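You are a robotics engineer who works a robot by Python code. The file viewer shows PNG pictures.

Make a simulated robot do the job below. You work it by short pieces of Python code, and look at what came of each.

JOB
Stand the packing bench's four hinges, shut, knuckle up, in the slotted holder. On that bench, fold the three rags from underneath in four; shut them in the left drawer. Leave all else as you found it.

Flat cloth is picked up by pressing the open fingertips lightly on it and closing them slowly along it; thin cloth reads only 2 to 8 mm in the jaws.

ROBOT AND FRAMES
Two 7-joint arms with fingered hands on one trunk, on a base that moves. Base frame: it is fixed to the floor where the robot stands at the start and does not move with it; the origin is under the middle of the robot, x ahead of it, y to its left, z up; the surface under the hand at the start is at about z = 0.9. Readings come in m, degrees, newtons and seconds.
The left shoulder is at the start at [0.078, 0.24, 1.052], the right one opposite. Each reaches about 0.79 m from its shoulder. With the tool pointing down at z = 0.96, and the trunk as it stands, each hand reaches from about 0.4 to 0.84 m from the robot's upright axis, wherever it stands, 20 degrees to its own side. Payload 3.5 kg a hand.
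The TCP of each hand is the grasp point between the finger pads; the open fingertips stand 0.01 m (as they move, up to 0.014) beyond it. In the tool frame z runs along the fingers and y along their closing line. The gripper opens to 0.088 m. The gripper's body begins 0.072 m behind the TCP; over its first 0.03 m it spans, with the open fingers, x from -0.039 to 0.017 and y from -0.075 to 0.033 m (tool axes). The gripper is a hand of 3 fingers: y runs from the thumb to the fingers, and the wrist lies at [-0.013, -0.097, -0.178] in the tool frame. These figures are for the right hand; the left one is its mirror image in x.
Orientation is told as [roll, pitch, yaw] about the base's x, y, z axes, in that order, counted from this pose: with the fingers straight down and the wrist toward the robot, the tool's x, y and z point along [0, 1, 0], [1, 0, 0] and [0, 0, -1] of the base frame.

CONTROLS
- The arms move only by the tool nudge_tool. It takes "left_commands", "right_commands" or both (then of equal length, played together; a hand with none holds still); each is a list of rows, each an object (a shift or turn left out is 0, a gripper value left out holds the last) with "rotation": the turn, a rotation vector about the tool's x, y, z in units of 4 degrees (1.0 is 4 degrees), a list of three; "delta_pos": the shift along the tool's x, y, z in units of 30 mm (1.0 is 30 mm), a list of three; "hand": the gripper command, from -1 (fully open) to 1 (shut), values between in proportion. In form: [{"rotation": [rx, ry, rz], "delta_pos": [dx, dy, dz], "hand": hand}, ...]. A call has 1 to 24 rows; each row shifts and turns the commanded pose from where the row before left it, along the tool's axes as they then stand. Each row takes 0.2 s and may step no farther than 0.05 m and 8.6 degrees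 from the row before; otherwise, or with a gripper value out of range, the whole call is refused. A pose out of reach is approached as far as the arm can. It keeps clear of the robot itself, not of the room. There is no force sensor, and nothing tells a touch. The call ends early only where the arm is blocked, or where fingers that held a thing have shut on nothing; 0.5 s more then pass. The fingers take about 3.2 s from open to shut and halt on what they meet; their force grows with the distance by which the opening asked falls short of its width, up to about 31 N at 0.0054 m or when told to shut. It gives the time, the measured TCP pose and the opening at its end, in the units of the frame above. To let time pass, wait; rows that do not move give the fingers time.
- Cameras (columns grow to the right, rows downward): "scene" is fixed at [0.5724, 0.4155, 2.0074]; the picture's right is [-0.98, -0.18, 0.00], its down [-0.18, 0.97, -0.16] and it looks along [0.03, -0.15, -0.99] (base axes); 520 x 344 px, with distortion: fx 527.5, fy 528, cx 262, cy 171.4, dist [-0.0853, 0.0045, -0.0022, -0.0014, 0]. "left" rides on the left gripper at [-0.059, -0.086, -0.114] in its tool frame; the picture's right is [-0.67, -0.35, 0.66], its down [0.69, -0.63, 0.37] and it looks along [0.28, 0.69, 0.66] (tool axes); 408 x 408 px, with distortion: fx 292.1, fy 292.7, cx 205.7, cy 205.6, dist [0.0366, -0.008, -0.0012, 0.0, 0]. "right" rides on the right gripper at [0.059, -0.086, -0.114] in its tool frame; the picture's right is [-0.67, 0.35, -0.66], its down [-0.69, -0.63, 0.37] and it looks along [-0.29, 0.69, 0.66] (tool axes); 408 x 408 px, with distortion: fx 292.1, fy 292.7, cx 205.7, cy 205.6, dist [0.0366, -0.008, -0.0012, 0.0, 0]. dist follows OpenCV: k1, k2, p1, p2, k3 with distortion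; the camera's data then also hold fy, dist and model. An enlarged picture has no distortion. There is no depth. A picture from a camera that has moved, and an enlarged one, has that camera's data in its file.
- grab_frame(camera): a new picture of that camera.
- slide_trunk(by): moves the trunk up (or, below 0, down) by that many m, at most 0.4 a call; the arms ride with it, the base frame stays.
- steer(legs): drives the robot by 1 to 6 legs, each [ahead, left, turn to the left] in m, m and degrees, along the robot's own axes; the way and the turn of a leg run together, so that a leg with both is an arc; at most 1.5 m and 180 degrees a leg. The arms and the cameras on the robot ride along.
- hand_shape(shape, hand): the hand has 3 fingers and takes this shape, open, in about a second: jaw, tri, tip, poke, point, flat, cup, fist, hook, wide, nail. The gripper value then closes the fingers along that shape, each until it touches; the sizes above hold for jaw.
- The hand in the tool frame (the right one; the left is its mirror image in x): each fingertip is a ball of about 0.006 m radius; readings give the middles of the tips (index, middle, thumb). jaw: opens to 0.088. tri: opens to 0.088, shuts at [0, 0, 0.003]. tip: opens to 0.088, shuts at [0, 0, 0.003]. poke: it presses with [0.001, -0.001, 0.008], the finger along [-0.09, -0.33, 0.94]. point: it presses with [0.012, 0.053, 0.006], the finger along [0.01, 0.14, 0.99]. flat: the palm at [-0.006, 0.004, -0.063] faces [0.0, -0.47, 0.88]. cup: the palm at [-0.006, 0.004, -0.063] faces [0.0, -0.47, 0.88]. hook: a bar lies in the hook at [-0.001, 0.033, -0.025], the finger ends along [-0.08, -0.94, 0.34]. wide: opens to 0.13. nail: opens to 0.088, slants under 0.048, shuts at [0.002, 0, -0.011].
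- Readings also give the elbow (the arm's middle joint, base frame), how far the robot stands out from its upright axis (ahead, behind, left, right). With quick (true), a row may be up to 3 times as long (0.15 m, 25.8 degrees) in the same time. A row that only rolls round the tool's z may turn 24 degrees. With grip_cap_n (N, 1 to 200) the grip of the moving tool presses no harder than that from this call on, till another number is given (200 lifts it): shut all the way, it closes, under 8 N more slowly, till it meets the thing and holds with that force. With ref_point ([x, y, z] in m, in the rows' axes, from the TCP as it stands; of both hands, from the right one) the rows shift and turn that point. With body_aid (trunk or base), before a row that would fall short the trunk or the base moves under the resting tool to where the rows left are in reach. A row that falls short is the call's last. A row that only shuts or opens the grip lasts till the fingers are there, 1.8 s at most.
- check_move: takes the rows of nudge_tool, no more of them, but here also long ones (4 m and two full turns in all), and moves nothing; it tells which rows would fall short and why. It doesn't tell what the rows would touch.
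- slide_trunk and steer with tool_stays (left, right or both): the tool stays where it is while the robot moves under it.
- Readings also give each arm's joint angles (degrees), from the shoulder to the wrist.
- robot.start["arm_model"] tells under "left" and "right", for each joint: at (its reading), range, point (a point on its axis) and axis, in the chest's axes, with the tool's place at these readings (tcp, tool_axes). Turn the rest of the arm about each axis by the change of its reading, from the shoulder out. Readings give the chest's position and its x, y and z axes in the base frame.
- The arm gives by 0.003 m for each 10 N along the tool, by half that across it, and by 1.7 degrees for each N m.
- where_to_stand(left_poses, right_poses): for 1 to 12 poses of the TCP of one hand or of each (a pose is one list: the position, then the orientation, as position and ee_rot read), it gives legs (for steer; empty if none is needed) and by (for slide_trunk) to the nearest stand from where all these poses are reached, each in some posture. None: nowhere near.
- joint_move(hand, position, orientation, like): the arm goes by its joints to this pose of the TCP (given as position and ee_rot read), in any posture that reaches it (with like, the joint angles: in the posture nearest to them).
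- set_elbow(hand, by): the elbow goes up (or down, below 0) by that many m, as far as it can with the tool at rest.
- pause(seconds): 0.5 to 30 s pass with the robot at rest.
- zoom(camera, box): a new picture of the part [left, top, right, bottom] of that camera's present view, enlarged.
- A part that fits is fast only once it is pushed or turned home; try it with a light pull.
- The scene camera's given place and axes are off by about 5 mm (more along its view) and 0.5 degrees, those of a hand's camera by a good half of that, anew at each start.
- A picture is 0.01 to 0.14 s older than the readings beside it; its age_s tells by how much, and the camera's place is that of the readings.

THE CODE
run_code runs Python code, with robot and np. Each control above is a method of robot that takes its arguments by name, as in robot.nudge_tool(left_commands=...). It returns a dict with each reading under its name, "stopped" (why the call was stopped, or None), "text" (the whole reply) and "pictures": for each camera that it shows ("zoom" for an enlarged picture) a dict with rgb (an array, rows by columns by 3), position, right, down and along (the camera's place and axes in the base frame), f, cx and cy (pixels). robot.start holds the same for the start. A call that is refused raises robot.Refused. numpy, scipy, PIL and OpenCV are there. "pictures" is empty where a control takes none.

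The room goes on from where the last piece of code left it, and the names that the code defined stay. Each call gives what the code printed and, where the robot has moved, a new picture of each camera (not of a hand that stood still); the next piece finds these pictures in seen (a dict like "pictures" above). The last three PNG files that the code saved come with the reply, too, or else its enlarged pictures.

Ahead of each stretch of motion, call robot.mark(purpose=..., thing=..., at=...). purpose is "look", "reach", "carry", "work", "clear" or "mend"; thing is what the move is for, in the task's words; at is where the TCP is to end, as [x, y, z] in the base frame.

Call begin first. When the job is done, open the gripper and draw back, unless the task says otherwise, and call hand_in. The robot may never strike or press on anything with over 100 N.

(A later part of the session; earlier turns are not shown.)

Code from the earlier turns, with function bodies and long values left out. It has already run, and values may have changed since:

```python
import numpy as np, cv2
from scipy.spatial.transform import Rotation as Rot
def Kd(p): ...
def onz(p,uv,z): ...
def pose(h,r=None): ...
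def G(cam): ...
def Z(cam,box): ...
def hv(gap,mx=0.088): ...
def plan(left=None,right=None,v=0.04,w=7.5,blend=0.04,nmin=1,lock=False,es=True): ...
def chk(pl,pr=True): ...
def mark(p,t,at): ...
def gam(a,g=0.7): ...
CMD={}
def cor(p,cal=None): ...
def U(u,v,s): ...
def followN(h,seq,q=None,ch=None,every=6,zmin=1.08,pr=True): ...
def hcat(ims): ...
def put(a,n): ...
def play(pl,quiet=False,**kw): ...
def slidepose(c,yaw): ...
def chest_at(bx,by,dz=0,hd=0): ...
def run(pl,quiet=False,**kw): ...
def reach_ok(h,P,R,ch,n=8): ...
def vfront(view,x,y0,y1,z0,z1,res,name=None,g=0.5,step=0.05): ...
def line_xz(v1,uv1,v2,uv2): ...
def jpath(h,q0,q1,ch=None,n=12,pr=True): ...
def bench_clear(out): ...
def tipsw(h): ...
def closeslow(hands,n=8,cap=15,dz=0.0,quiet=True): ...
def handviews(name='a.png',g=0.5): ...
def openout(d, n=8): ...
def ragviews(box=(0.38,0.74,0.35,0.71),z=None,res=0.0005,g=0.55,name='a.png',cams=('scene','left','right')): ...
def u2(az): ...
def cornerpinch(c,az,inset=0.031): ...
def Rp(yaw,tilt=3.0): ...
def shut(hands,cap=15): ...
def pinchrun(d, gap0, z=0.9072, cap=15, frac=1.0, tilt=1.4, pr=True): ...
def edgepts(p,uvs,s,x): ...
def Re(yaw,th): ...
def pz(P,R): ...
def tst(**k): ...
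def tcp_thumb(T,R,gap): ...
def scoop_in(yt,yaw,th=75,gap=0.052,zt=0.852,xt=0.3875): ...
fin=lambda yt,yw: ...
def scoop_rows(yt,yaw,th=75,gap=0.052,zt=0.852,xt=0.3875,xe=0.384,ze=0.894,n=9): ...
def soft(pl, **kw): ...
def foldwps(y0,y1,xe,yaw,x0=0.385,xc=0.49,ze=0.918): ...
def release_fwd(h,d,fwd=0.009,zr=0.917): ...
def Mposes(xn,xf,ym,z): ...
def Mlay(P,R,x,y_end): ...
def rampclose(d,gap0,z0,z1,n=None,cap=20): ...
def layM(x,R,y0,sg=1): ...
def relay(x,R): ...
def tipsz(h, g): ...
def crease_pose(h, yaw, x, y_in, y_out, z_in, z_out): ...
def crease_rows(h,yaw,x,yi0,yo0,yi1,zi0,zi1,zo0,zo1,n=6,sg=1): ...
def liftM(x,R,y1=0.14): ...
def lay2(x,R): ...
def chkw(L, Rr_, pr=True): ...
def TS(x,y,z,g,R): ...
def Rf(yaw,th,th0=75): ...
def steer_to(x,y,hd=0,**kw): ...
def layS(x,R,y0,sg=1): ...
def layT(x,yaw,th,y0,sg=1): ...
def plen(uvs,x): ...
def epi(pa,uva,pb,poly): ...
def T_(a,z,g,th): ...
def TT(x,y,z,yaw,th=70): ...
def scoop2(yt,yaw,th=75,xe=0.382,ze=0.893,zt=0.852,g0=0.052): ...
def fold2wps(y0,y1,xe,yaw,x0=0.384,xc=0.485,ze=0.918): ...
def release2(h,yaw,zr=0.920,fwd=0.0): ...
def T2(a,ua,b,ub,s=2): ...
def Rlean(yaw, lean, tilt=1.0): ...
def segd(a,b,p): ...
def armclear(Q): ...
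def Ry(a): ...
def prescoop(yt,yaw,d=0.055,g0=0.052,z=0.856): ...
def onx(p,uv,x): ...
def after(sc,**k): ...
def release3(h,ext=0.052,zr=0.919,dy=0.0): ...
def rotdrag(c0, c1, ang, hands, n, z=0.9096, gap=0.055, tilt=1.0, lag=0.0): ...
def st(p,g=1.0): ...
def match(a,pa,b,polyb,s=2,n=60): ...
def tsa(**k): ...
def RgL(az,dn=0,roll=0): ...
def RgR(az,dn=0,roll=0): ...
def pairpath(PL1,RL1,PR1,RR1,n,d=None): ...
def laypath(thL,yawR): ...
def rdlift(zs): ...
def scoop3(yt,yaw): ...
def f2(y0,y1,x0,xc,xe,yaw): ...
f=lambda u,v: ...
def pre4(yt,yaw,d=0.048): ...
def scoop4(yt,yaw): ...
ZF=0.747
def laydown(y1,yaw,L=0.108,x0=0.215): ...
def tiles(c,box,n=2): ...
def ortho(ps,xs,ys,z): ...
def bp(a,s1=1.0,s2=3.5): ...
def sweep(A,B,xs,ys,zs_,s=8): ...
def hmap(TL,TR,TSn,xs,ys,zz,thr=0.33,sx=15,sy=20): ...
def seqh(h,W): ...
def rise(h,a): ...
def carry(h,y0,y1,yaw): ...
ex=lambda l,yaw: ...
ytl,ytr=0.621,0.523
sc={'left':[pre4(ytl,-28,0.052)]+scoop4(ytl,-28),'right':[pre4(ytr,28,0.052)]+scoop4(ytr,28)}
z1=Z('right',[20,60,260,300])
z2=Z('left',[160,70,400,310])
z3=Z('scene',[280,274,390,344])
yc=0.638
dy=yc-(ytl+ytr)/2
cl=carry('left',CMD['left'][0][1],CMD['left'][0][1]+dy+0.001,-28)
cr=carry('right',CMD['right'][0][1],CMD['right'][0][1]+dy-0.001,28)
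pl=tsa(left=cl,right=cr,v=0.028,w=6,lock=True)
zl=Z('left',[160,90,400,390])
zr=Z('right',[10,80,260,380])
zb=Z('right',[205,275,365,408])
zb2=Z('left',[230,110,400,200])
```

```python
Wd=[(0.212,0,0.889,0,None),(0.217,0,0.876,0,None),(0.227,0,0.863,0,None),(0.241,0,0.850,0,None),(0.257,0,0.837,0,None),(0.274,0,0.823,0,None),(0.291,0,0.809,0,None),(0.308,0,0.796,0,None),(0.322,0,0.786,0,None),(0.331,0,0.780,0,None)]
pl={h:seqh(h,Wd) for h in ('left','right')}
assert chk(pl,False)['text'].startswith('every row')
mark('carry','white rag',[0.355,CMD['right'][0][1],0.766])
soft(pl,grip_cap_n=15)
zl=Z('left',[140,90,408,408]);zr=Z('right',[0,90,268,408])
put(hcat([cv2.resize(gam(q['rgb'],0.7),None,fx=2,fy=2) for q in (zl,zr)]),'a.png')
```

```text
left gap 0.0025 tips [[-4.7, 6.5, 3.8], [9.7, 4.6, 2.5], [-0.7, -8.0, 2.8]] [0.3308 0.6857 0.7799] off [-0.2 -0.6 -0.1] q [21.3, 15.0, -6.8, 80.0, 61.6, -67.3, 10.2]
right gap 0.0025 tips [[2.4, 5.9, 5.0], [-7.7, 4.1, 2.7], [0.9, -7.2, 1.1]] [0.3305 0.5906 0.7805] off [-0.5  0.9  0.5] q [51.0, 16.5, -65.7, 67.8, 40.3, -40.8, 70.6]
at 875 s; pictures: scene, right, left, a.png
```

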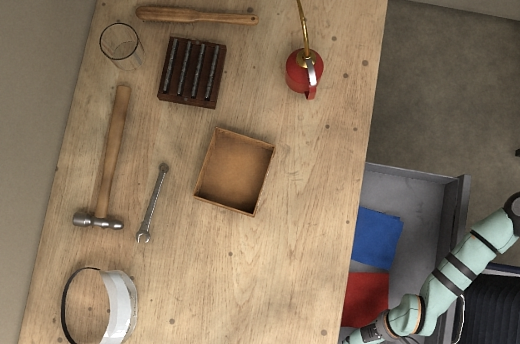

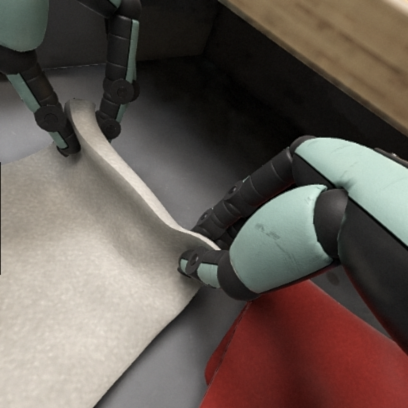

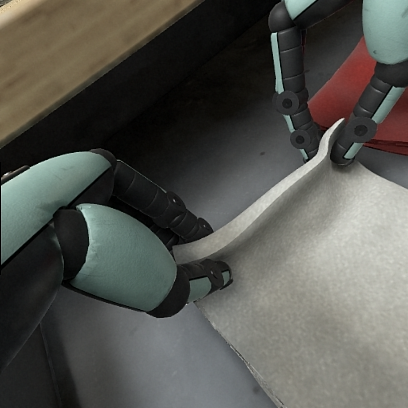

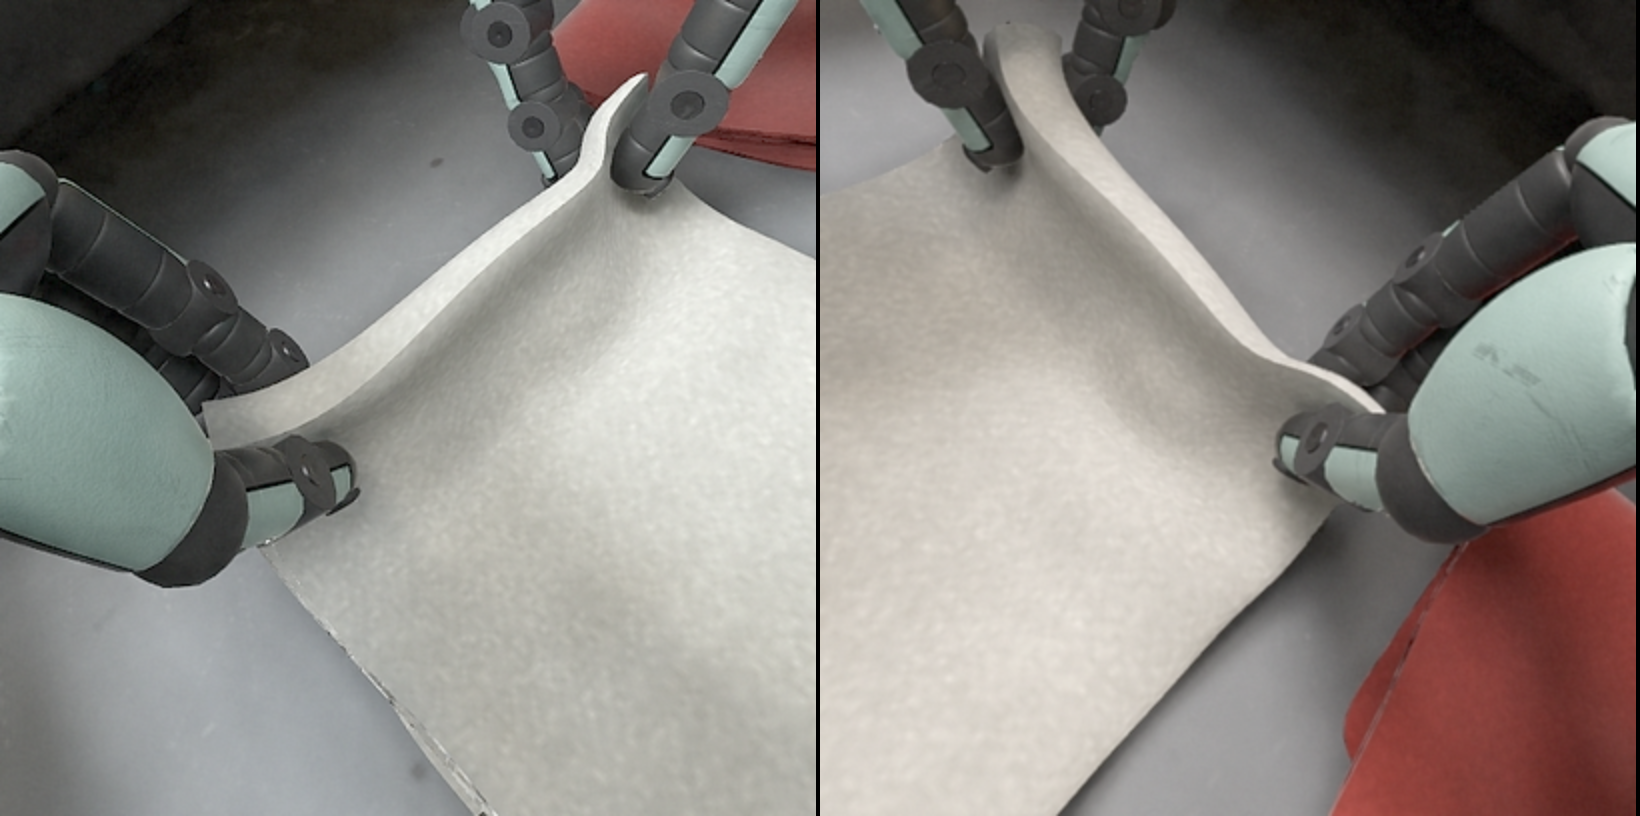

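```python
TL=tiles('left',[190,160,408,408]);TR=tiles('right',[0,120,200,408])
xs=np.arange(0.235,0.33,0.0005);ys2=np.arange(0.57,0.71,0.0005);zz=np.arange(0.745,0.785,0.0005)
S=sweep(TL,TR,xs,ys2,zz,s=7);Hm,Sm=zz[S.argmax(0)],S.max(0)
print('    y: ',' '.join('%4.0f'%(y*1000) for y in ys2[10::20]))
for i in range(10,len(xs),15): print('x %.3f'%xs[i],' '.join('%4.0f'%((Hm[i,j]-ZF)*1000) if Sm[i,j]>0.33 else '   .' for j in range(10,len(ys2),20)))
z1=Z('left',[195,305,298,408]);z2=Z('right',[170,320,258,408])
put(hcat([cv2.resize(gam(q['rgb'],0.65),None,fx=2,fy=2) for q in (z1,z2)]),'a.png')
print([onz(cor(zl),U(*u,2),0.75).round(4) for u in [(395,712),(475,812)]])
```

```text
y:   575  585  595  605  615  625  635  645  655  665  675  685  695  705
x 0.240    .    .    .    .    .    .    .    .    .    .    .    .    .    .
x 0.247    .    .    .    .    .    .    .    .    .    .    .    .    .    .
x 0.255    .    .    .    .    .    .    .    .    .    .    .    .    .    .
x 0.263    .    .    .    .    .    .    .    .    .    .    .    .    .    .
x 0.270    .    .    .    .    .    .    .   34    .    .    .    .    .    .
x 0.278    .    .    .    7    6    6   20    .    6    5    .    .    .    .
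x 0.285    .    .    .    .    .    .    .    .    6    5    .    .    .    .
x 0.293    .    .    .    .    .    .    .    .    .    .    .    .    .    .
x 0.300    7    .    .    .   18    .    .    .    .    .    .    .    .   37
x 0.308    7    .    .    .   20   22    .   24    .    .    .    .    .   10
x 0.315    9    .    .   -2   38   38    4   38   38   32    .    .   27   10
x 0.323   13    .    .    .   33   34   37   34   33   30    .    .    .   10
x 0.330    .   22    .   31   32   33   34   34   34   28   30    4    .    .
[array([0.2935, 0.7057, 0.75  ]), array([0.2731, 0.7061, 0.75  ])]
at 875 s; pictures: a.png
```

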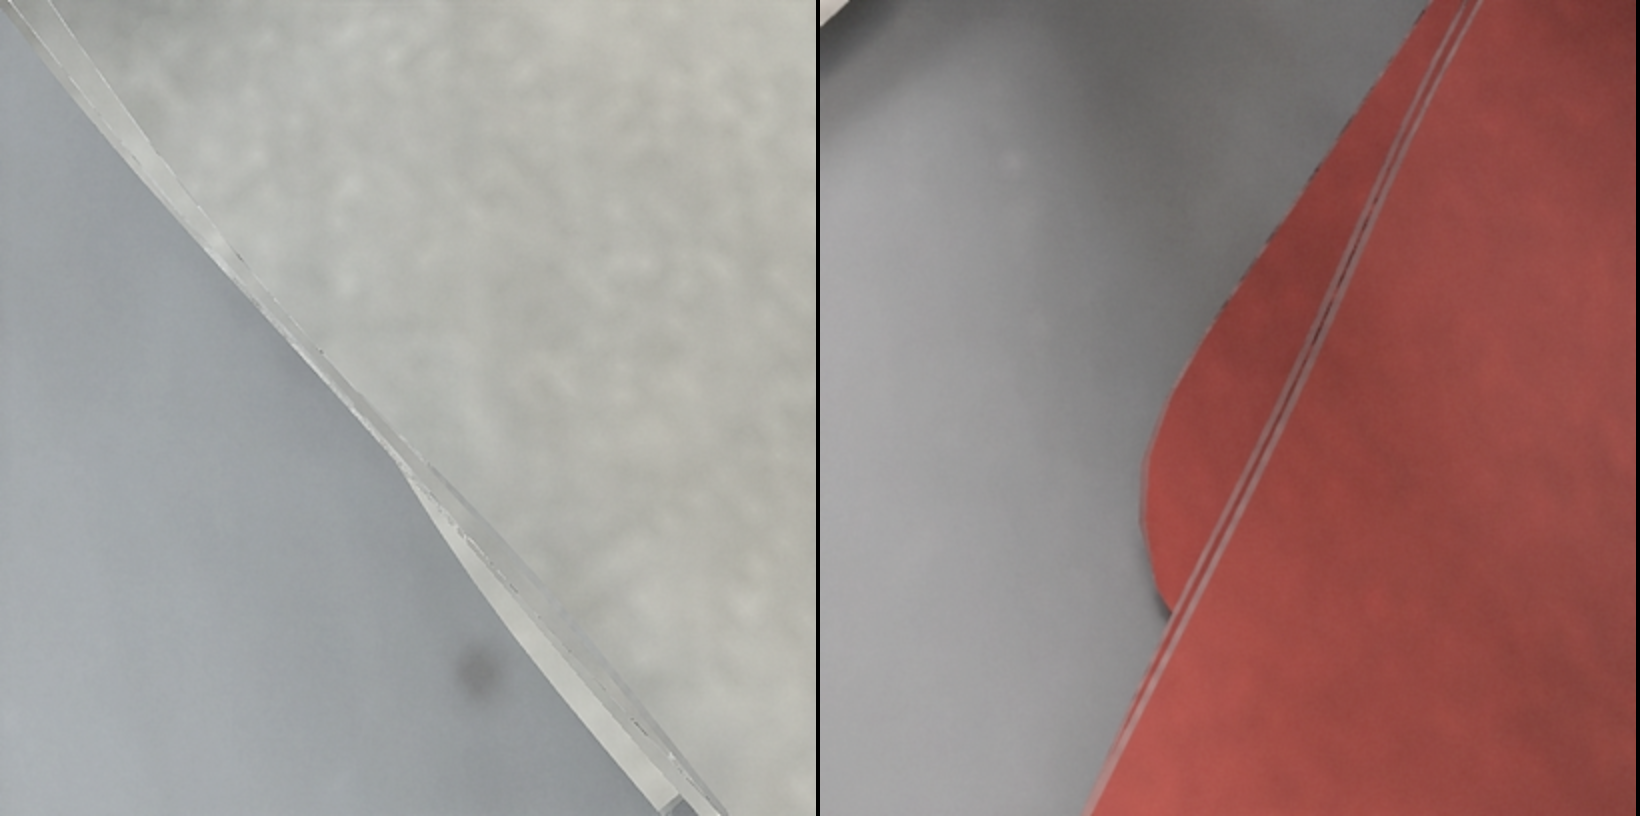

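```python
Wd=[(0.336,0,0.773,0,None),(0.343,0,0.767,0,None),(0.350,0,0.7655,0,None),(0.356,0,0.7655,0,None)]
Wr=[(0.358,-0.001,0.766,0,0.013),(0.361,-0.002,0.767,1,0.019),(0.364,-0.003,0.768,2,0.024),(0.368,-0.004,0.769,3,0.029),(0.371,-0.005,0.771,5,0.034),(0.373,-0.005,0.777,9,0.038),(0.372,-0.005,0.786,13,0.04),(0.368,-0.005,0.796,18,0.04),(0.352,-0.005,0.806,19,0.04),(0.332,-0.005,0.819,19,0.04),(0.316,-0.005,0.838,19,0.04),(0.305,-0.005,0.858,19,0.04),(0.298,-0.005,0.872,19,0.04)]
pl={h:seqh(h,Wd+Wr) for h in ('left','right')}
assert chk(pl,False)['text'].startswith('every row')
mark('carry','white rag',pl['right'][3][0])
soft(pl,grip_cap_n=15)
zl=Z('left',[140,130,408,408]);zr=Z('right',[0,130,268,408])
put(hcat([cv2.resize(gam(q['rgb'],0.65),None,fx=2,fy=2) for q in (zl,zr)]),'b.png')
```

```text
left gap 0.0384 tips [[-5.9, 25.1, 3.0], [9.5, 25.4, 2.4], [0.9, -25.9, 2.3]] [0.2977 0.6812 0.8713] off [-0.3 -0.1 -0.7] q [8.5, 13.9, -4.7, 107.8, 55.2, -63.5, 8.4]
right gap 0.038 tips [[4.5, 25.5, 2.4], [-8.9, 26.6, 2.8], [-0.6, -25.7, 3.2]] [0.298  0.5937 0.8716] off [ 0.  -1.  -0.4] q [36.8, 18.0, -53.8, 96.3, 14.3, -57.2, 75.9]
at 879 s; pictures: scene, right, left, b.png
```

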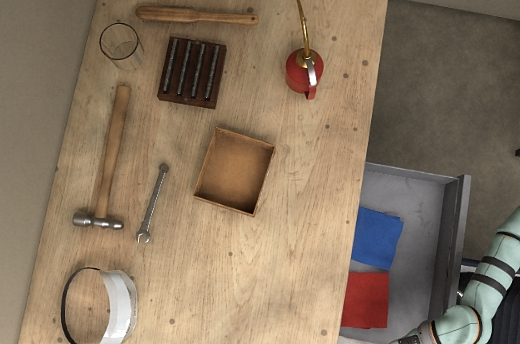

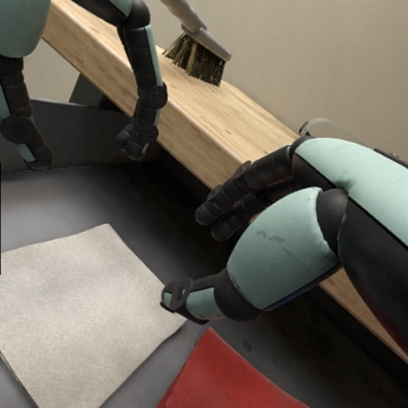

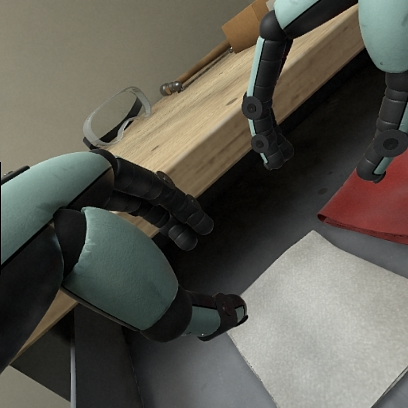

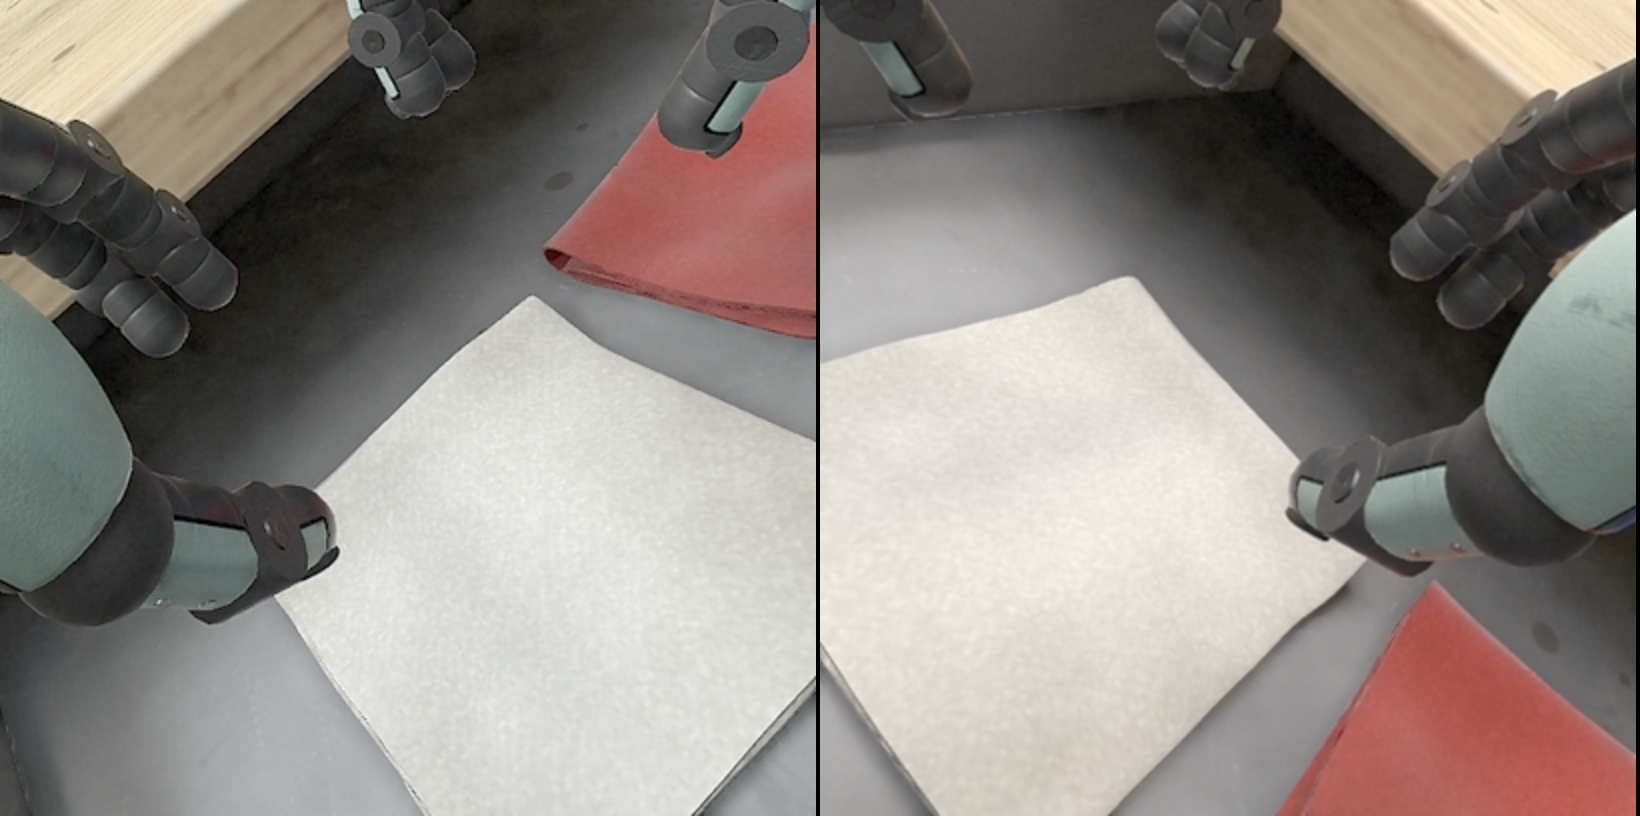

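```python
_=ragviews(box=(0.22,0.43,0.25,0.73),z=0.755,res=0.0006,name='a.png')
def pushseq(yaw,y,th=58,z=0.787):
    return [(np.array([x,y,z]),Re(yaw,th)) for x in (0.12,0.2,0.28,0.36,0.44)]
for h,yaw,y in (('left',-15,0.70),('left',0,0.76),('right',15,0.34),('right',0,0.29)):
    print(h,yaw,y)
    P0,R0=CMD[h]
    s=[(np.array([0.24,(2*P0[1]+y)/3,0.91]),Re(yaw*0.7+(-28 if h=='left' else 28)*0.3,25)),(np.array([0.16,y,0.915]),Re(yaw,30)),(np.array([0.11,y,0.88]),Re(yaw,38)),(np.array([0.105,y,0.82]),Re(yaw,50))]+pushseq(yaw,y)
    followN(h,s,every=1)
    print(chk({h:[(a,b,1.0) for a,b in s]},False)['text'].split('\nleft fingertips')[0].split('\nright fingertips')[0])
```

```text
left -15 0.7
    0 [ -3.  30. -10. 110. 105. -35. -44.] err 0.0 elb [-0.16  0.91  0.95] wr [0.11 0.84 0.96]
    1 [-21.  27.  -6. 122. 115. -32. -62.] err 0.0 elb [-0.26  0.89  0.96] wr [0.02 0.84 0.94]
    2 [-30.  15.  -3. 114. 140. -48. -88.] err 0.0 elb [-0.31  0.83  0.96] wr [-0.04  0.84  0.88]
    3 [-25.   3.   4.  90. 158. -76. -97.] err 0.0 elb [-0.28  0.77  0.94] wr [-0.05  0.83  0.78]
    4 [ -12.   -9.   23.   70.  159. -103.  -89.] err 0.0 elb [-0.22  0.72  0.92] wr [-0.03  0.82  0.72]
    5 [  2.  -9.  30.  60. 153. -99. -90.] err 0.0 elb [-0.15  0.73  0.91] wr [0.05 0.82 0.72]
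    6 [  18.   -4.   37.   41.  149. -100.  -95.] err 0.0 elb [-0.06  0.75  0.93] wr [0.13 0.82 0.72]
    7 [  39.    8.   33.    5.  161. -104. -109.] err 0.0236 elb [0.   0.78 0.95] wr [0.2  0.81 0.74]
    8 [  35.    2.   25.   28.  156.  -80. -107.] err 0.0667 elb [0.07 0.78 1.  ] wr [0.25 0.8  0.78]
left hand would fall short: row 8, 9 (row 8: the arm is stretched; short by 0.035 m and 0.0 degrees; the last pose is in reach with the trunk moved by -0.15 m; with body_aid the robot looks for a place from which the rows are in reach)
left 0 0.76
    0 [ -7.  29.  -9. 115.  88. -24. -34.] err 0.0 elb [-0.19  0.91  0.95] wr [0.09 0.83 0.96]
    1 [-28.  26.  -2. 124. 117. -20. -70.] err 0.0 elb [-0.3   0.89  0.97] wr [-0.01  0.86  0.94]
    2 [-35.   7.   5. 115. 141. -46. -92.] err 0.0 elb [-0.34  0.79  0.97] wr [-0.07  0.86  0.88]
    3 [ -27.   -5.   15.   91.  158.  -75. -100.] err 0.0 elb [-0.29  0.74  0.94] wr [-0.07  0.85  0.78]
    4 [ -11.  -15.   37.   72.  159. -102.  -91.] err 0.0 elb [-0.21  0.7   0.92] wr [-0.06  0.84  0.72]
    5 [  2. -13.  43.  64. 152. -98. -93.] err 0.0 elb [-0.15  0.71  0.92] wr [0.02 0.84 0.72]
    6 [ 17.  -9.  50.  48. 147. -96. -99.] err 0.0 elb [-0.07  0.74  0.92] wr [0.1  0.84 0.72]
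    7 [  35.    5.   57.   12.  146.  -98. -112.] err 0.0077 elb [0.02 0.8  0.97] wr [0.18 0.84 0.73]
    8 [  36.    0.   44.   28.  150.  -79. -114.] err 0.0563 elb [0.06 0.8  1.  ] wr [0.24 0.82 0.77]
left hand would fall short: row 8, 9 (row 8: the arm is stretched; short by 0.011 m and 0.0 degrees; the last pose is in reach with the trunk moved by -0.1 m; with body_aid the robot looks for a place from which the rows are in reach)
right 15 0.34
    0 [ 18.  37. -48. 112. -20. -16.  77.] err 0.0 elb [-0.06  0.13  0.97] wr [0.11 0.36 0.96]
    1 [-18.  45. -17. 122. -32.  15.  70.] err 0.0 elb [-0.24  0.08  1.  ] wr [0.02 0.2  0.94]
    2 [-29.  31. -13. 114. -35.  37.  49.] err 0.0 elb [-0.3   0.14  0.99] wr [-0.04  0.2   0.88]
    3 [-24.  21. -14.  90. -34.  65.  25.] err 0.0 elb [-0.28  0.19  0.95] wr [-0.05  0.21  0.78]
    4 [-14.  18. -17.  70. -32.  84.  10.] err 0.0 elb [-0.23  0.2   0.93] wr [-0.03  0.22  0.72]
    5 [ -1.  18. -19.  60. -26.  81.  12.] err 0.0 elb [-0.15  0.2   0.92] wr [0.05 0.22 0.72]
    6 [ 15.  17. -23.  41. -22.  86.  11.] err 0.0 elb [-0.07  0.21  0.93] wr [0.13 0.22 0.72]
    7 [ 40.  10. -19.   5. -31. 105.   6.] err 0.0185 elb [0.01 0.24 0.96] wr [0.2  0.22 0.74]
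    8 [ 32.  13.  -7.  28. -31.  74.  22.] err 0.0615 elb [0.07 0.26 1.  ] wr [0.25 0.22 0.78]
right hand would fall short: row 8, 9 (row 8: the arm is stretched; short by 0.035 m and 0.0 degrees; the last pose is in reach with the trunk moved by -0.15 m; with body_aid the robot looks for a place from which the rows are in reach)
right 0 0.29
    0 [ 13.  34. -47. 116. -29. -28.  87.] err 0.0 elb [-0.08  0.13  0.96] wr [0.09 0.37 0.96]
    1 [-28.  31.  -5. 124. -58.  13.  90.] err 0.0 elb [-0.29  0.14  0.98] wr [-0.01  0.19  0.94]
    2 [-36.  11.   2. 116. -55.  42.  60.] err 0.0 elb [-0.34  0.24  0.97] wr [-0.07  0.19  0.88]
    3 [-29.   4.   4.  91. -47.  68.  31.] err 0.0 elb [-0.3   0.26  0.95] wr [-0.07  0.2   0.78]
    4 [-19.   5.   2.  72. -42.  85.  14.] err 0.0 elb [-0.25  0.26  0.93] wr [-0.06  0.21  0.72]
    5 [ -7.   7.   1.  64. -37.  79.  14.] err 0.0 elb [-0.19  0.24  0.91] wr [0.02 0.21 0.72]
    6 [  8.  10.  -1.  49. -32.  79.  12.] err 0.0 elb [-0.1   0.24  0.92] wr [0.1  0.21 0.72]
    7 [ 32.  11.  -1.  11. -33.  95.   4.] err 0.0058 elb [0.02 0.25 0.97] wr [0.18 0.21 0.73]
    8 [ 31.   8.  13.  28. -39.  72.  17.] err 0.0501 elb [0.06 0.25 1.  ] wr [0.23 0.21 0.77]
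right hand would fall short: row 8, 9 (row 8: the arm is stretched; short by 0.011 m and 0.0 degrees; the last pose is in reach with the trunk moved by -0.1 m; with body_aid the robot looks for a place from which the rows are in reach)
at 879 s; pictures: scene
```

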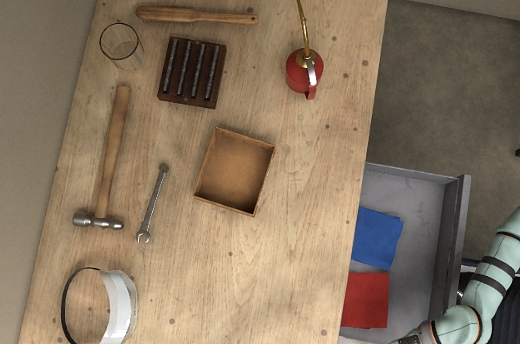

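```python
import types
for n,f in list(globals().items()):
    if isinstance(f,types.FunctionType) and f.__globals__ is globals():
        nm=set(f.__code__.co_names)
        for c in f.__code__.co_consts:
            if isinstance(c,types.CodeType): nm|=set(c.co_names)
        if nm&{'R0','P0'}: print(n,nm&{'R0','P0'})
R0=np.array([[0,1,0],[1,0,0],[0,0,-1]],float).T
print(np.abs(Rf(-28,19,50)-CMD['left'][1]).max(),np.abs(Rf(28,19,50)-CMD['right'][1]).max())
for h in CMD: print(h,np.degrees(Rot.from_matrix(pose(h)[1]@CMD[h][1].T).magnitude()),pose(h)[0]-CMD[h][0])
_=ragviews(box=(0.22,0.43,0.25,0.73),z=0.755,res=0.0006,name='top.png')
```

```text
rpy2R {'R0'}
R2rpy {'R0'}
0.0 0.0
left 0.22269488648823169 [-3.00000000e-04 -7.14156746e-05 -7.00000000e-04]
right 0.2004007737792495 [ 0.         -0.00102858 -0.0004    ]
at 879 s; pictures: none, as the robot has not moved
```

```python
for h,yaw,y in (('left',-15,0.70),('left',0,0.76),('right',15,0.34),('right',0,0.29)):
    print(h,yaw,y)
    Pa=CMD[h][0]
    s=[(np.array([0.24,(2*Pa[1]+y)/3,0.91]),Re(yaw*0.7+(-28 if h=='left' else 28)*0.3,25)),(np.array([0.16,y,0.915]),Re(yaw,30)),(np.array([0.11,y,0.88]),Re(yaw,38)),(np.array([0.105,y,0.82]),Re(yaw,50))]+pushseq(yaw,y)
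    followN(h,s,every=1)
    print(chk({h:[(a_,b_,1.0) for a_,b_ in s]},False)['text'].split('\nleft fingertips')[0].split('\nright fingertips')[0])
_=ragviews(box=(0.22,0.43,0.25,0.73),z=0.755,res=0.0006,name='a.png')
```

```text
left -15 0.7
    0 [ -2.  14. -11. 128.  32. -66.  18.] err 0.0 elb [-0.16  0.83  0.92] wr [0.09 0.75 1.03]
    1 [-21.  16. -15. 141.  20. -52.  18.] err 0.0 elb [-0.27  0.84  0.94] wr [-0.    0.76  1.02]
    2 [-36.  20. -19. 135.   4. -19.  12.] err 0.0 elb [-0.34  0.84  0.98] wr [-0.07  0.76  0.96]
    3 [-35.  16. -20. 114.  -3.  17.  -1.] err 0.0 elb [-0.34  0.83  0.98] wr [-0.08  0.76  0.86]
    4 [-28.  16. -21.  98.  -4.  37. -10.] err 0.0 elb [-0.31  0.83  0.95] wr [-0.07  0.76  0.8 ]
    5 [-16.  15. -20.  92.   4.  31. -10.] err 0.0 elb [-0.24  0.83  0.93] wr [0.01 0.76 0.8 ]
    6 [ -2.  15. -20.  82.  10.  28. -11.] err 0.0 elb [-0.16  0.83  0.92] wr [0.09 0.76 0.8 ]
    7 [ 13.  15. -22.  66.  15.  30. -12.] err 0.0 elb [-0.08  0.83  0.93] wr [0.17 0.76 0.8 ]
    8 [ 33.  14. -29.  38.  18.  41.  -9.] err 0.0 elb [0.02 0.81 0.97] wr [0.25 0.76 0.8 ]
every row is in reach
left 0 0.76
    0 [ -4.   7. -10. 129.  21. -68.  23.] err 0.0 elb [-0.18  0.8   0.91] wr [0.08 0.74 1.03]
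    1 [-26.   1.  -5. 141.  18. -52.  10.] err 0.0018 elb [-0.29  0.76  0.94] wr [-0.01  0.77  1.02]
    2 [-41.   6. -10. 136.   7. -18.   5.] err 0.0 elb [-0.36  0.77  0.98] wr [-0.08  0.77  0.96]
    3 [-40.   7. -11. 114.   2.  18.  -8.] err 0.0 elb [-0.35  0.78  0.98] wr [-0.09  0.77  0.86]
    4 [-32.   8. -12.  99.   1.  38. -17.] err 0.0 elb [-0.32  0.79  0.96] wr [-0.08  0.77  0.8 ]
    5 [-20.   7. -11.  93.   8.  31. -19.] err 0.0 elb [-0.26  0.79  0.93] wr [-0.    0.77  0.8 ]
    6 [ -6.   7.  -9.  83.  14.  27. -22.] err 0.0 elb [-0.18  0.8   0.91] wr [0.08 0.77 0.8 ]
    7 [  9.   8.  -9.  68.  20.  29. -24.] err 0.0 elb [-0.1   0.8   0.92] wr [0.16 0.77 0.8 ]
    8 [ 28.  10. -13.  43.  23.  38. -23.] err 0.0 elb [-0.    0.8   0.95] wr [0.24 0.77 0.8 ]
every row is in reach
right 15 0.34
    0 [ 29.  28. -56. 121.  11. -83.  81.] err 0.0 elb [-0.    0.18  0.97] wr [0.09 0.45 1.03]
    1 [-19.  28. -18. 141.  13. -51.  34.] err 0.0008 elb [-0.25  0.15  0.96] wr [-0.    0.28  1.02]
    2 [-35.  25. -20. 136. -11. -19.  31.] err 0.0 elb [-0.33  0.18  0.99] wr [-0.07  0.28  0.96]
    3 [-37.  13. -15. 114. -24.  19.  17.] err 0.0 elb [-0.34  0.24  0.98] wr [-0.08  0.28  0.86]
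    4 [-31.   9. -13.  98. -23.  38.   5.] err 0.0 elb [-0.31  0.25  0.95] wr [-0.07  0.28  0.8 ]
    5 [-18.  10. -13.  92. -16.  31.   6.] err 0.0 elb [-0.25  0.24  0.93] wr [0.01 0.28 0.8 ]
    6 [ -4.  11. -12.  82. -10.  27.   5.] err 0.0 elb [-0.17  0.23  0.91] wr [0.09 0.28 0.8 ]
    7 [ 11.  11. -12.  66.  -5.  29.   3.] err 0.0 elb [-0.09  0.23  0.92] wr [0.17 0.28 0.8 ]
    8 [ 30.  11. -15.  39.  -1.  39.  -0.] err 0.0 elb [0.01 0.25 0.96] wr [0.25 0.28 0.8 ]
every row is in reach
right 0 0.29
    0 [ 25.  22. -53. 121.   6. -93.  86.] err 0.0 elb [-0.02  0.2   0.95] wr [0.08 0.46 1.03]
    1 [-27.   0.  -5. 141.  17. -51.  10.] err 0.0039 elb [-0.29  0.29  0.94] wr [-0.01  0.28  1.02]
    2 [-42.   6. -10. 136.   5. -18.   6.] err 0.0 elb [-0.36  0.28  0.99] wr [-0.08  0.28  0.96]
    3 [-40.   6. -11. 115.  -1.  18.  -7.] err 0.0 elb [-0.35  0.27  0.98] wr [-0.09  0.28  0.86]
    4 [-33.   7. -12.  99.  -1.  38. -16.] err 0.0 elb [-0.32  0.26  0.96] wr [-0.08  0.28  0.8 ]
    5 [-20.   6. -10.  93.   6.  31. -18.] err 0.0 elb [-0.26  0.26  0.93] wr [-0.    0.28  0.8 ]
    6 [ -7.   6.  -8.  84.  13.  27. -21.] err 0.0 elb [-0.18  0.25  0.91] wr [0.08 0.28 0.8 ]
    7 [  8.   7.  -7.  69.  18.  28. -23.] err 0.0 elb [-0.1   0.25  0.92] wr [0.16 0.28 0.8 ]
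    8 [ 26.  10. -11.  44.  21.  37. -23.] err 0.0 elb [-0.01  0.25  0.95] wr [0.24 0.28 0.8 ]
every row is in reach
at 879 s; pictures: scene
```

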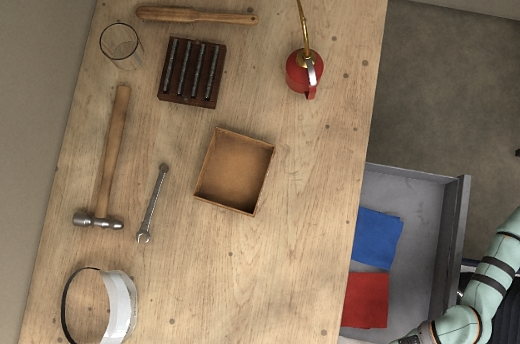

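```python
import os
from PIL import Image
print(os.getcwd(),Image.open('a.png').size if os.path.exists('a.png') else None)
im=np.array(Image.open('a.png').convert('RGB'));w=im.shape[1]//3
put(np.vstack([im[:,i*w:(i+1)*w] for i in range(3)]),'b.png')
```

```text
/workdir/runs/start0 (2412, 350)
at 879 s; pictures: b.png
```

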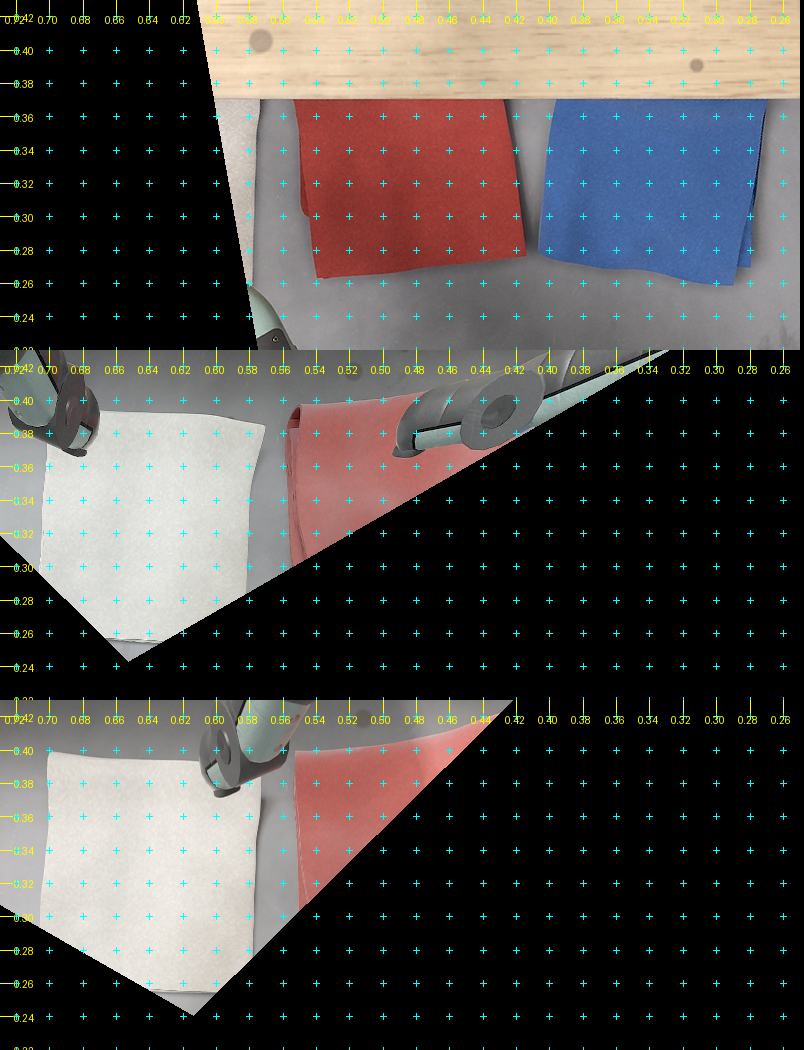

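```python
yL,yw=0.742,-8
Lw=[(np.array([0.245,0.70,0.895]),Re(-20,27),hv(0.025)),(np.array([0.175,0.728,0.897]),Re(-12,34),hv(0.008)),(np.array([0.118,yL,0.889]),Re(yw,41),1.0),(np.array([0.112,yL,0.825]),Re(yw,53),1.0),(np.array([0.128,yL,0.795]),Re(yw,57),1.0)]
Rw=[(np.array([0.275,0.53,0.91]),Re(26,22),hv(0.05)),(np.array([0.245,0.34,0.93]),Re(15,22),hv(0.07))]
p1=plan(left=Lw,right=Rw,v=0.032,blend=0.02)
print([np.round(s[0],3).tolist() for s in p1['left']]);print([np.round(s[0],3).tolist() for s in p1['right']])
Rp_=Re(yw,58)
xsP=[0.139,0.152,0.169,0.191,0.216,0.242,0.268,0.294,0.320,0.345,0.368,0.388,0.404,0.416,0.425,0.431,0.435,0.4375]
p2={'left':[(np.array([x,yL,0.787+(0.004 if i==0 else 0.001 if i==1 else 0)]),Rp_,1.0) for i,x in enumerate(xsP)]}
p2['right']=[p1['right'][-1]]*len(xsP)
print(chk(p1,False)['text'].split('\nleft fingertips')[0])
full={h:p1[h][::2]+p2[h][::3]+[p2[h][-1]] for h in p1}
print(chk(full,False)['text'])
```

```text
[[0.285, 0.686, 0.877], [0.263, 0.694, 0.887], [0.239, 0.703, 0.894], [0.212, 0.713, 0.896], [0.185, 0.724, 0.897], [0.157, 0.733, 0.894], [0.127, 0.74, 0.888], [0.115, 0.742, 0.861], [0.114, 0.742, 0.829], [0.122, 0.742, 0.806], [0.128, 0.742, 0.795]]
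[[0.294, 0.582, 0.879], [0.285, 0.559, 0.893], [0.277, 0.536, 0.906], [0.272, 0.509, 0.912], [0.267, 0.482, 0.915], [0.263, 0.455, 0.918], [0.259, 0.427, 0.921], [0.254, 0.4, 0.924], [0.25, 0.373, 0.927], [0.247, 0.351, 0.929], [0.245, 0.34, 0.93]]
every row is in reach
every row is in reach
left fingertips at the last pose, as now bent (base frame): [[0.453, 0.735, 0.807], [0.456, 0.748, 0.807], [0.426, 0.745, 0.764]]
right fingertips at the last pose, as now bent (base frame): [[0.269, 0.351, 0.936], [0.272, 0.337, 0.936], [0.223, 0.333, 0.917]]
at 879 s; pictures: scene
```

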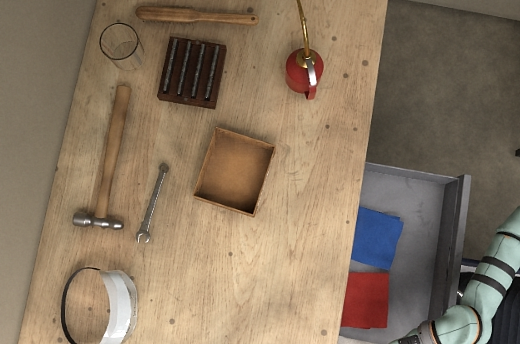

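```python
mark('reach','left drawer',p1['left'][-1][0])
run(p1,grip_cap_n=20)
print(tipsw('left'))
l=G('left');r=G('right')
put(hcat([cv2.resize(gam(q['rgb'],0.55),None,fx=2,fy=2) for q in (l,r)]),'b.png')
```

```text
t 882.3 stopped: None base [-0.1864, 0.524, 0.5] trunk [-0.29, 0.164]
  left [0.1289, 0.7423, 0.7946] [0.2, -56.9, -8.4] gap 0.0 jaw q [-29.9, 15.5, -16.7, 101.3, 3.7, 33.9, -13.9] elb [-0.312, 0.828, 0.959] | off mm [ 0.9  0.3 -0.4] deg 0.3
  right [0.2451, 0.3393, 0.9289] [0.1, -21.9, 15.1] gap 0.0708 jaw q [18.2, 57.1, -38.6, 132.4, 23.6, -67.2, 76.3] elb [-0.062, 0.047, 1.047] | off mm [ 0.1 -0.7 -1.1] deg 0.2
[[0.13182112 0.73601531 0.79546009]
 [0.13307594 0.75079042 0.79414795]
 [0.12895987 0.7421989  0.790135  ]]
at 882 s; pictures: scene, right, left, b.png
```

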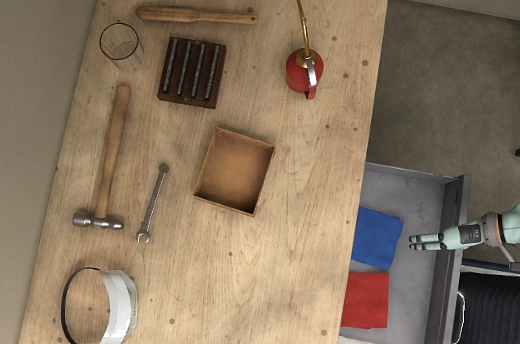

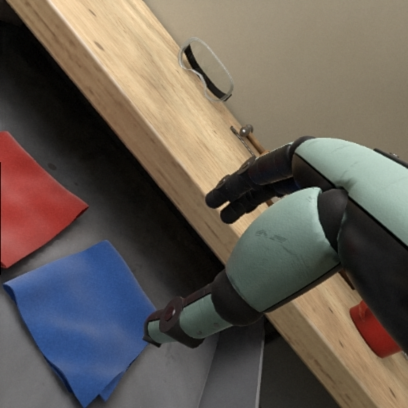

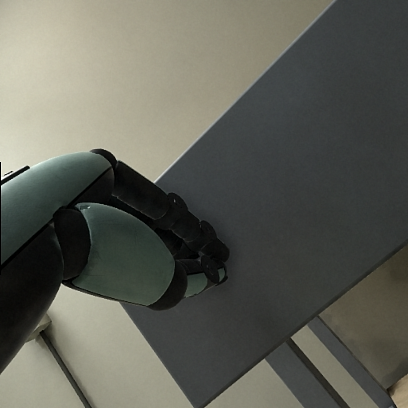

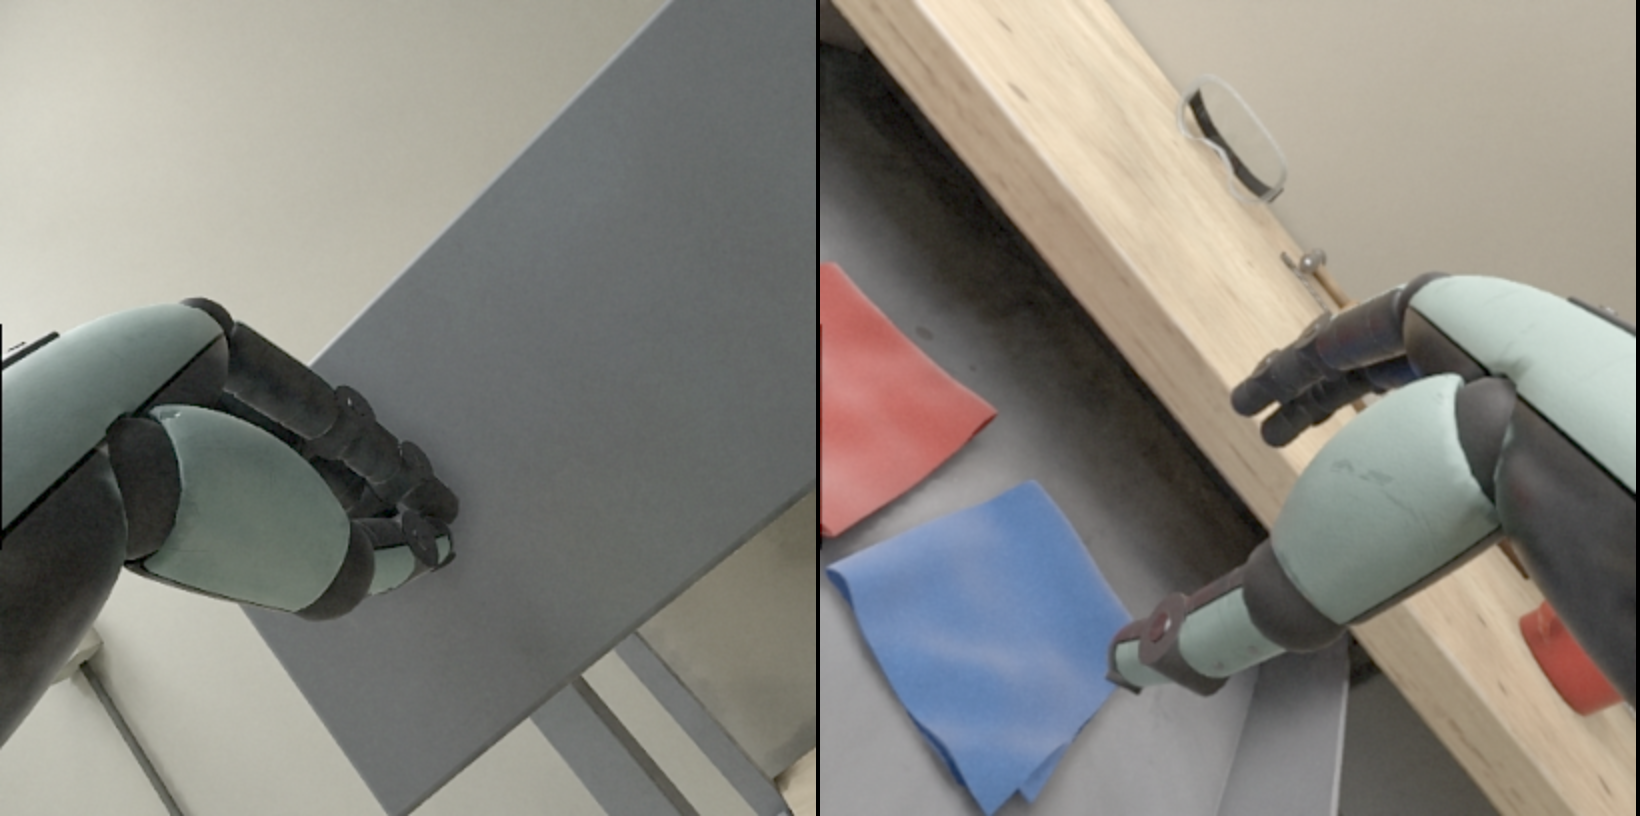

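```python
mark('work','left drawer',p2['left'][-1][0])
run({'left':p2['left']})
print(tipsw('left'))
l=G('left');r=G('right')
put(hcat([cv2.resize(gam(q['rgb'],0.5),None,fx=2,fy=2) for q in (l,r)]),'b.png')
```

```text
t 886.4 stopped: None base [-0.1864, 0.524, 0.5] trunk [-0.29, 0.164]
  left [0.4387, 0.7418, 0.7867] [-0.1, -58.0, -8.1] gap 0.0 jaw q [27.2, 11.4, -12.4, 43.4, 6.6, 36.2, -7.3] elb [-0.005, 0.805, 0.951] | off mm [ 1.2 -0.2 -0.3] deg 0.2
  right [0.2465, 0.3389, 0.9287] [0.1, -21.9, 15.1] gap 0.0708 jaw q [18.2, 57.2, -38.6, 132.5, 23.6, -67.2, 76.3] elb [-0.062, 0.047, 1.047] | off mm [ 1.5 -1.1 -1.3] deg 0.2
[[0.44160947 0.73552272 0.78764912]
 [0.44287708 0.75029143 0.78627855]
 [0.43782222 0.74202241 0.78148463]]
at 886 s; pictures: scene, left, b.png
```

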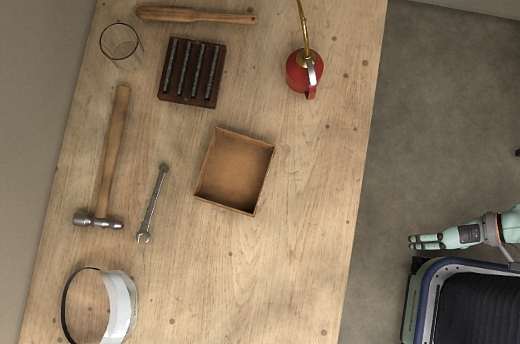

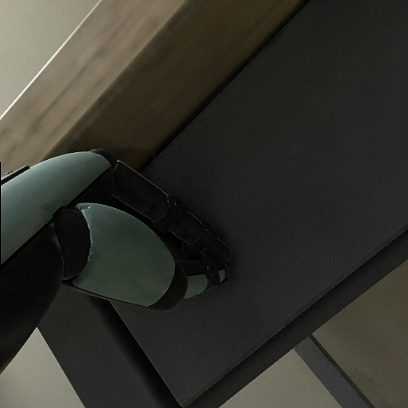

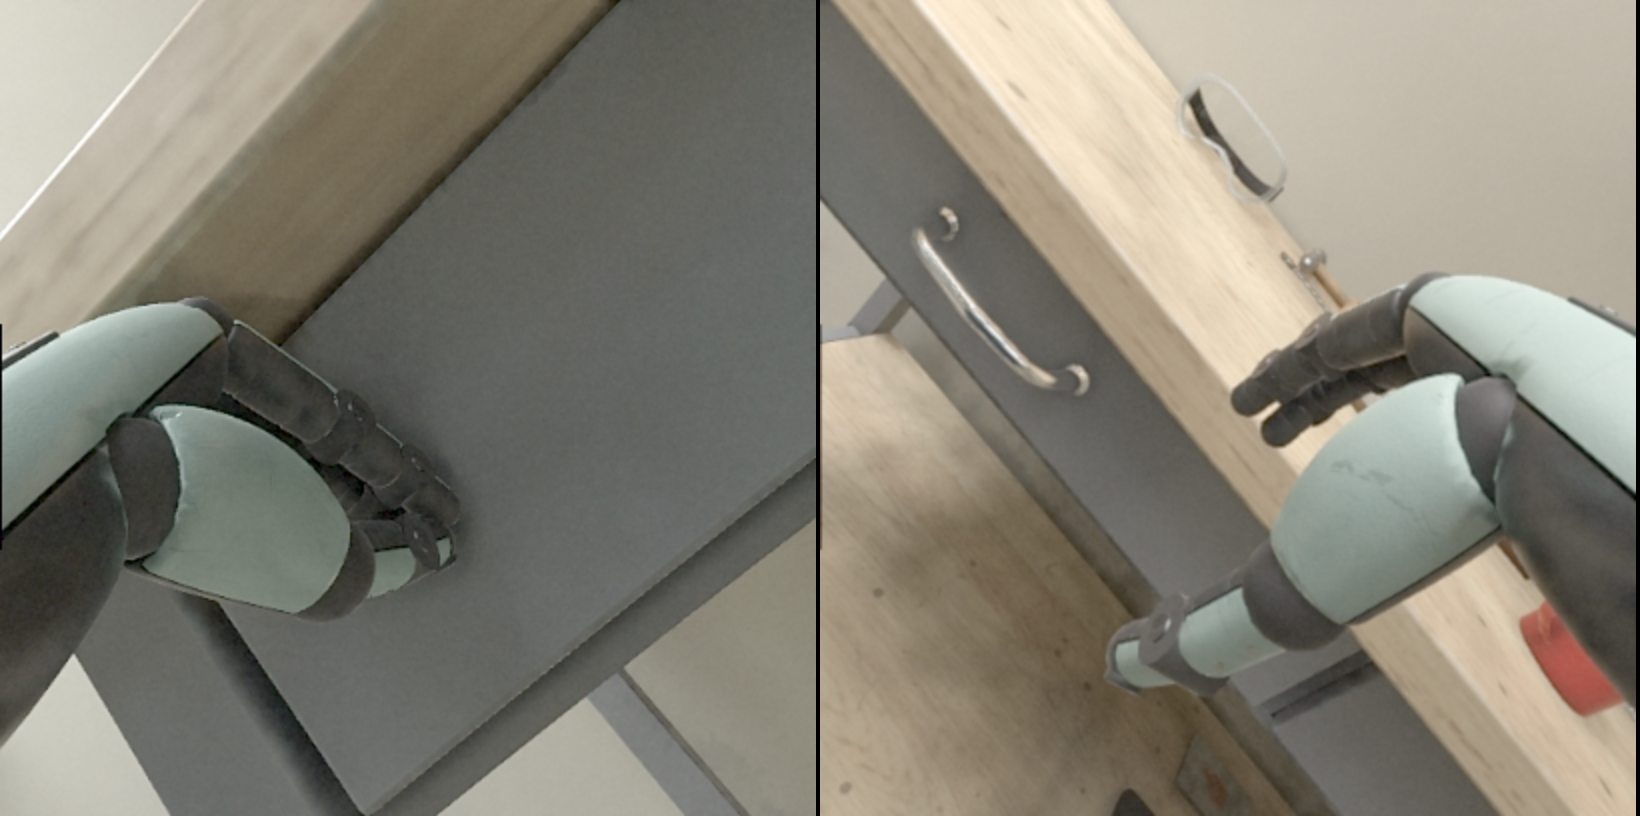

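```python
z1=Z('right',[190,300,298,408]);z2=Z('right',[0,80,200,320]);z3=Z('left',[130,328,230,408])
put(hcat([cv2.resize(gam(q['rgb'],0.45),None,fx=2,fy=2) for q in (z1,z2)]),'a.png')
put(cv2.resize(gam(z3['rgb'],0.38),None,fx=2,fy=2),'b.png')
```

```text
at 886 s; pictures: a.png, b.png
```

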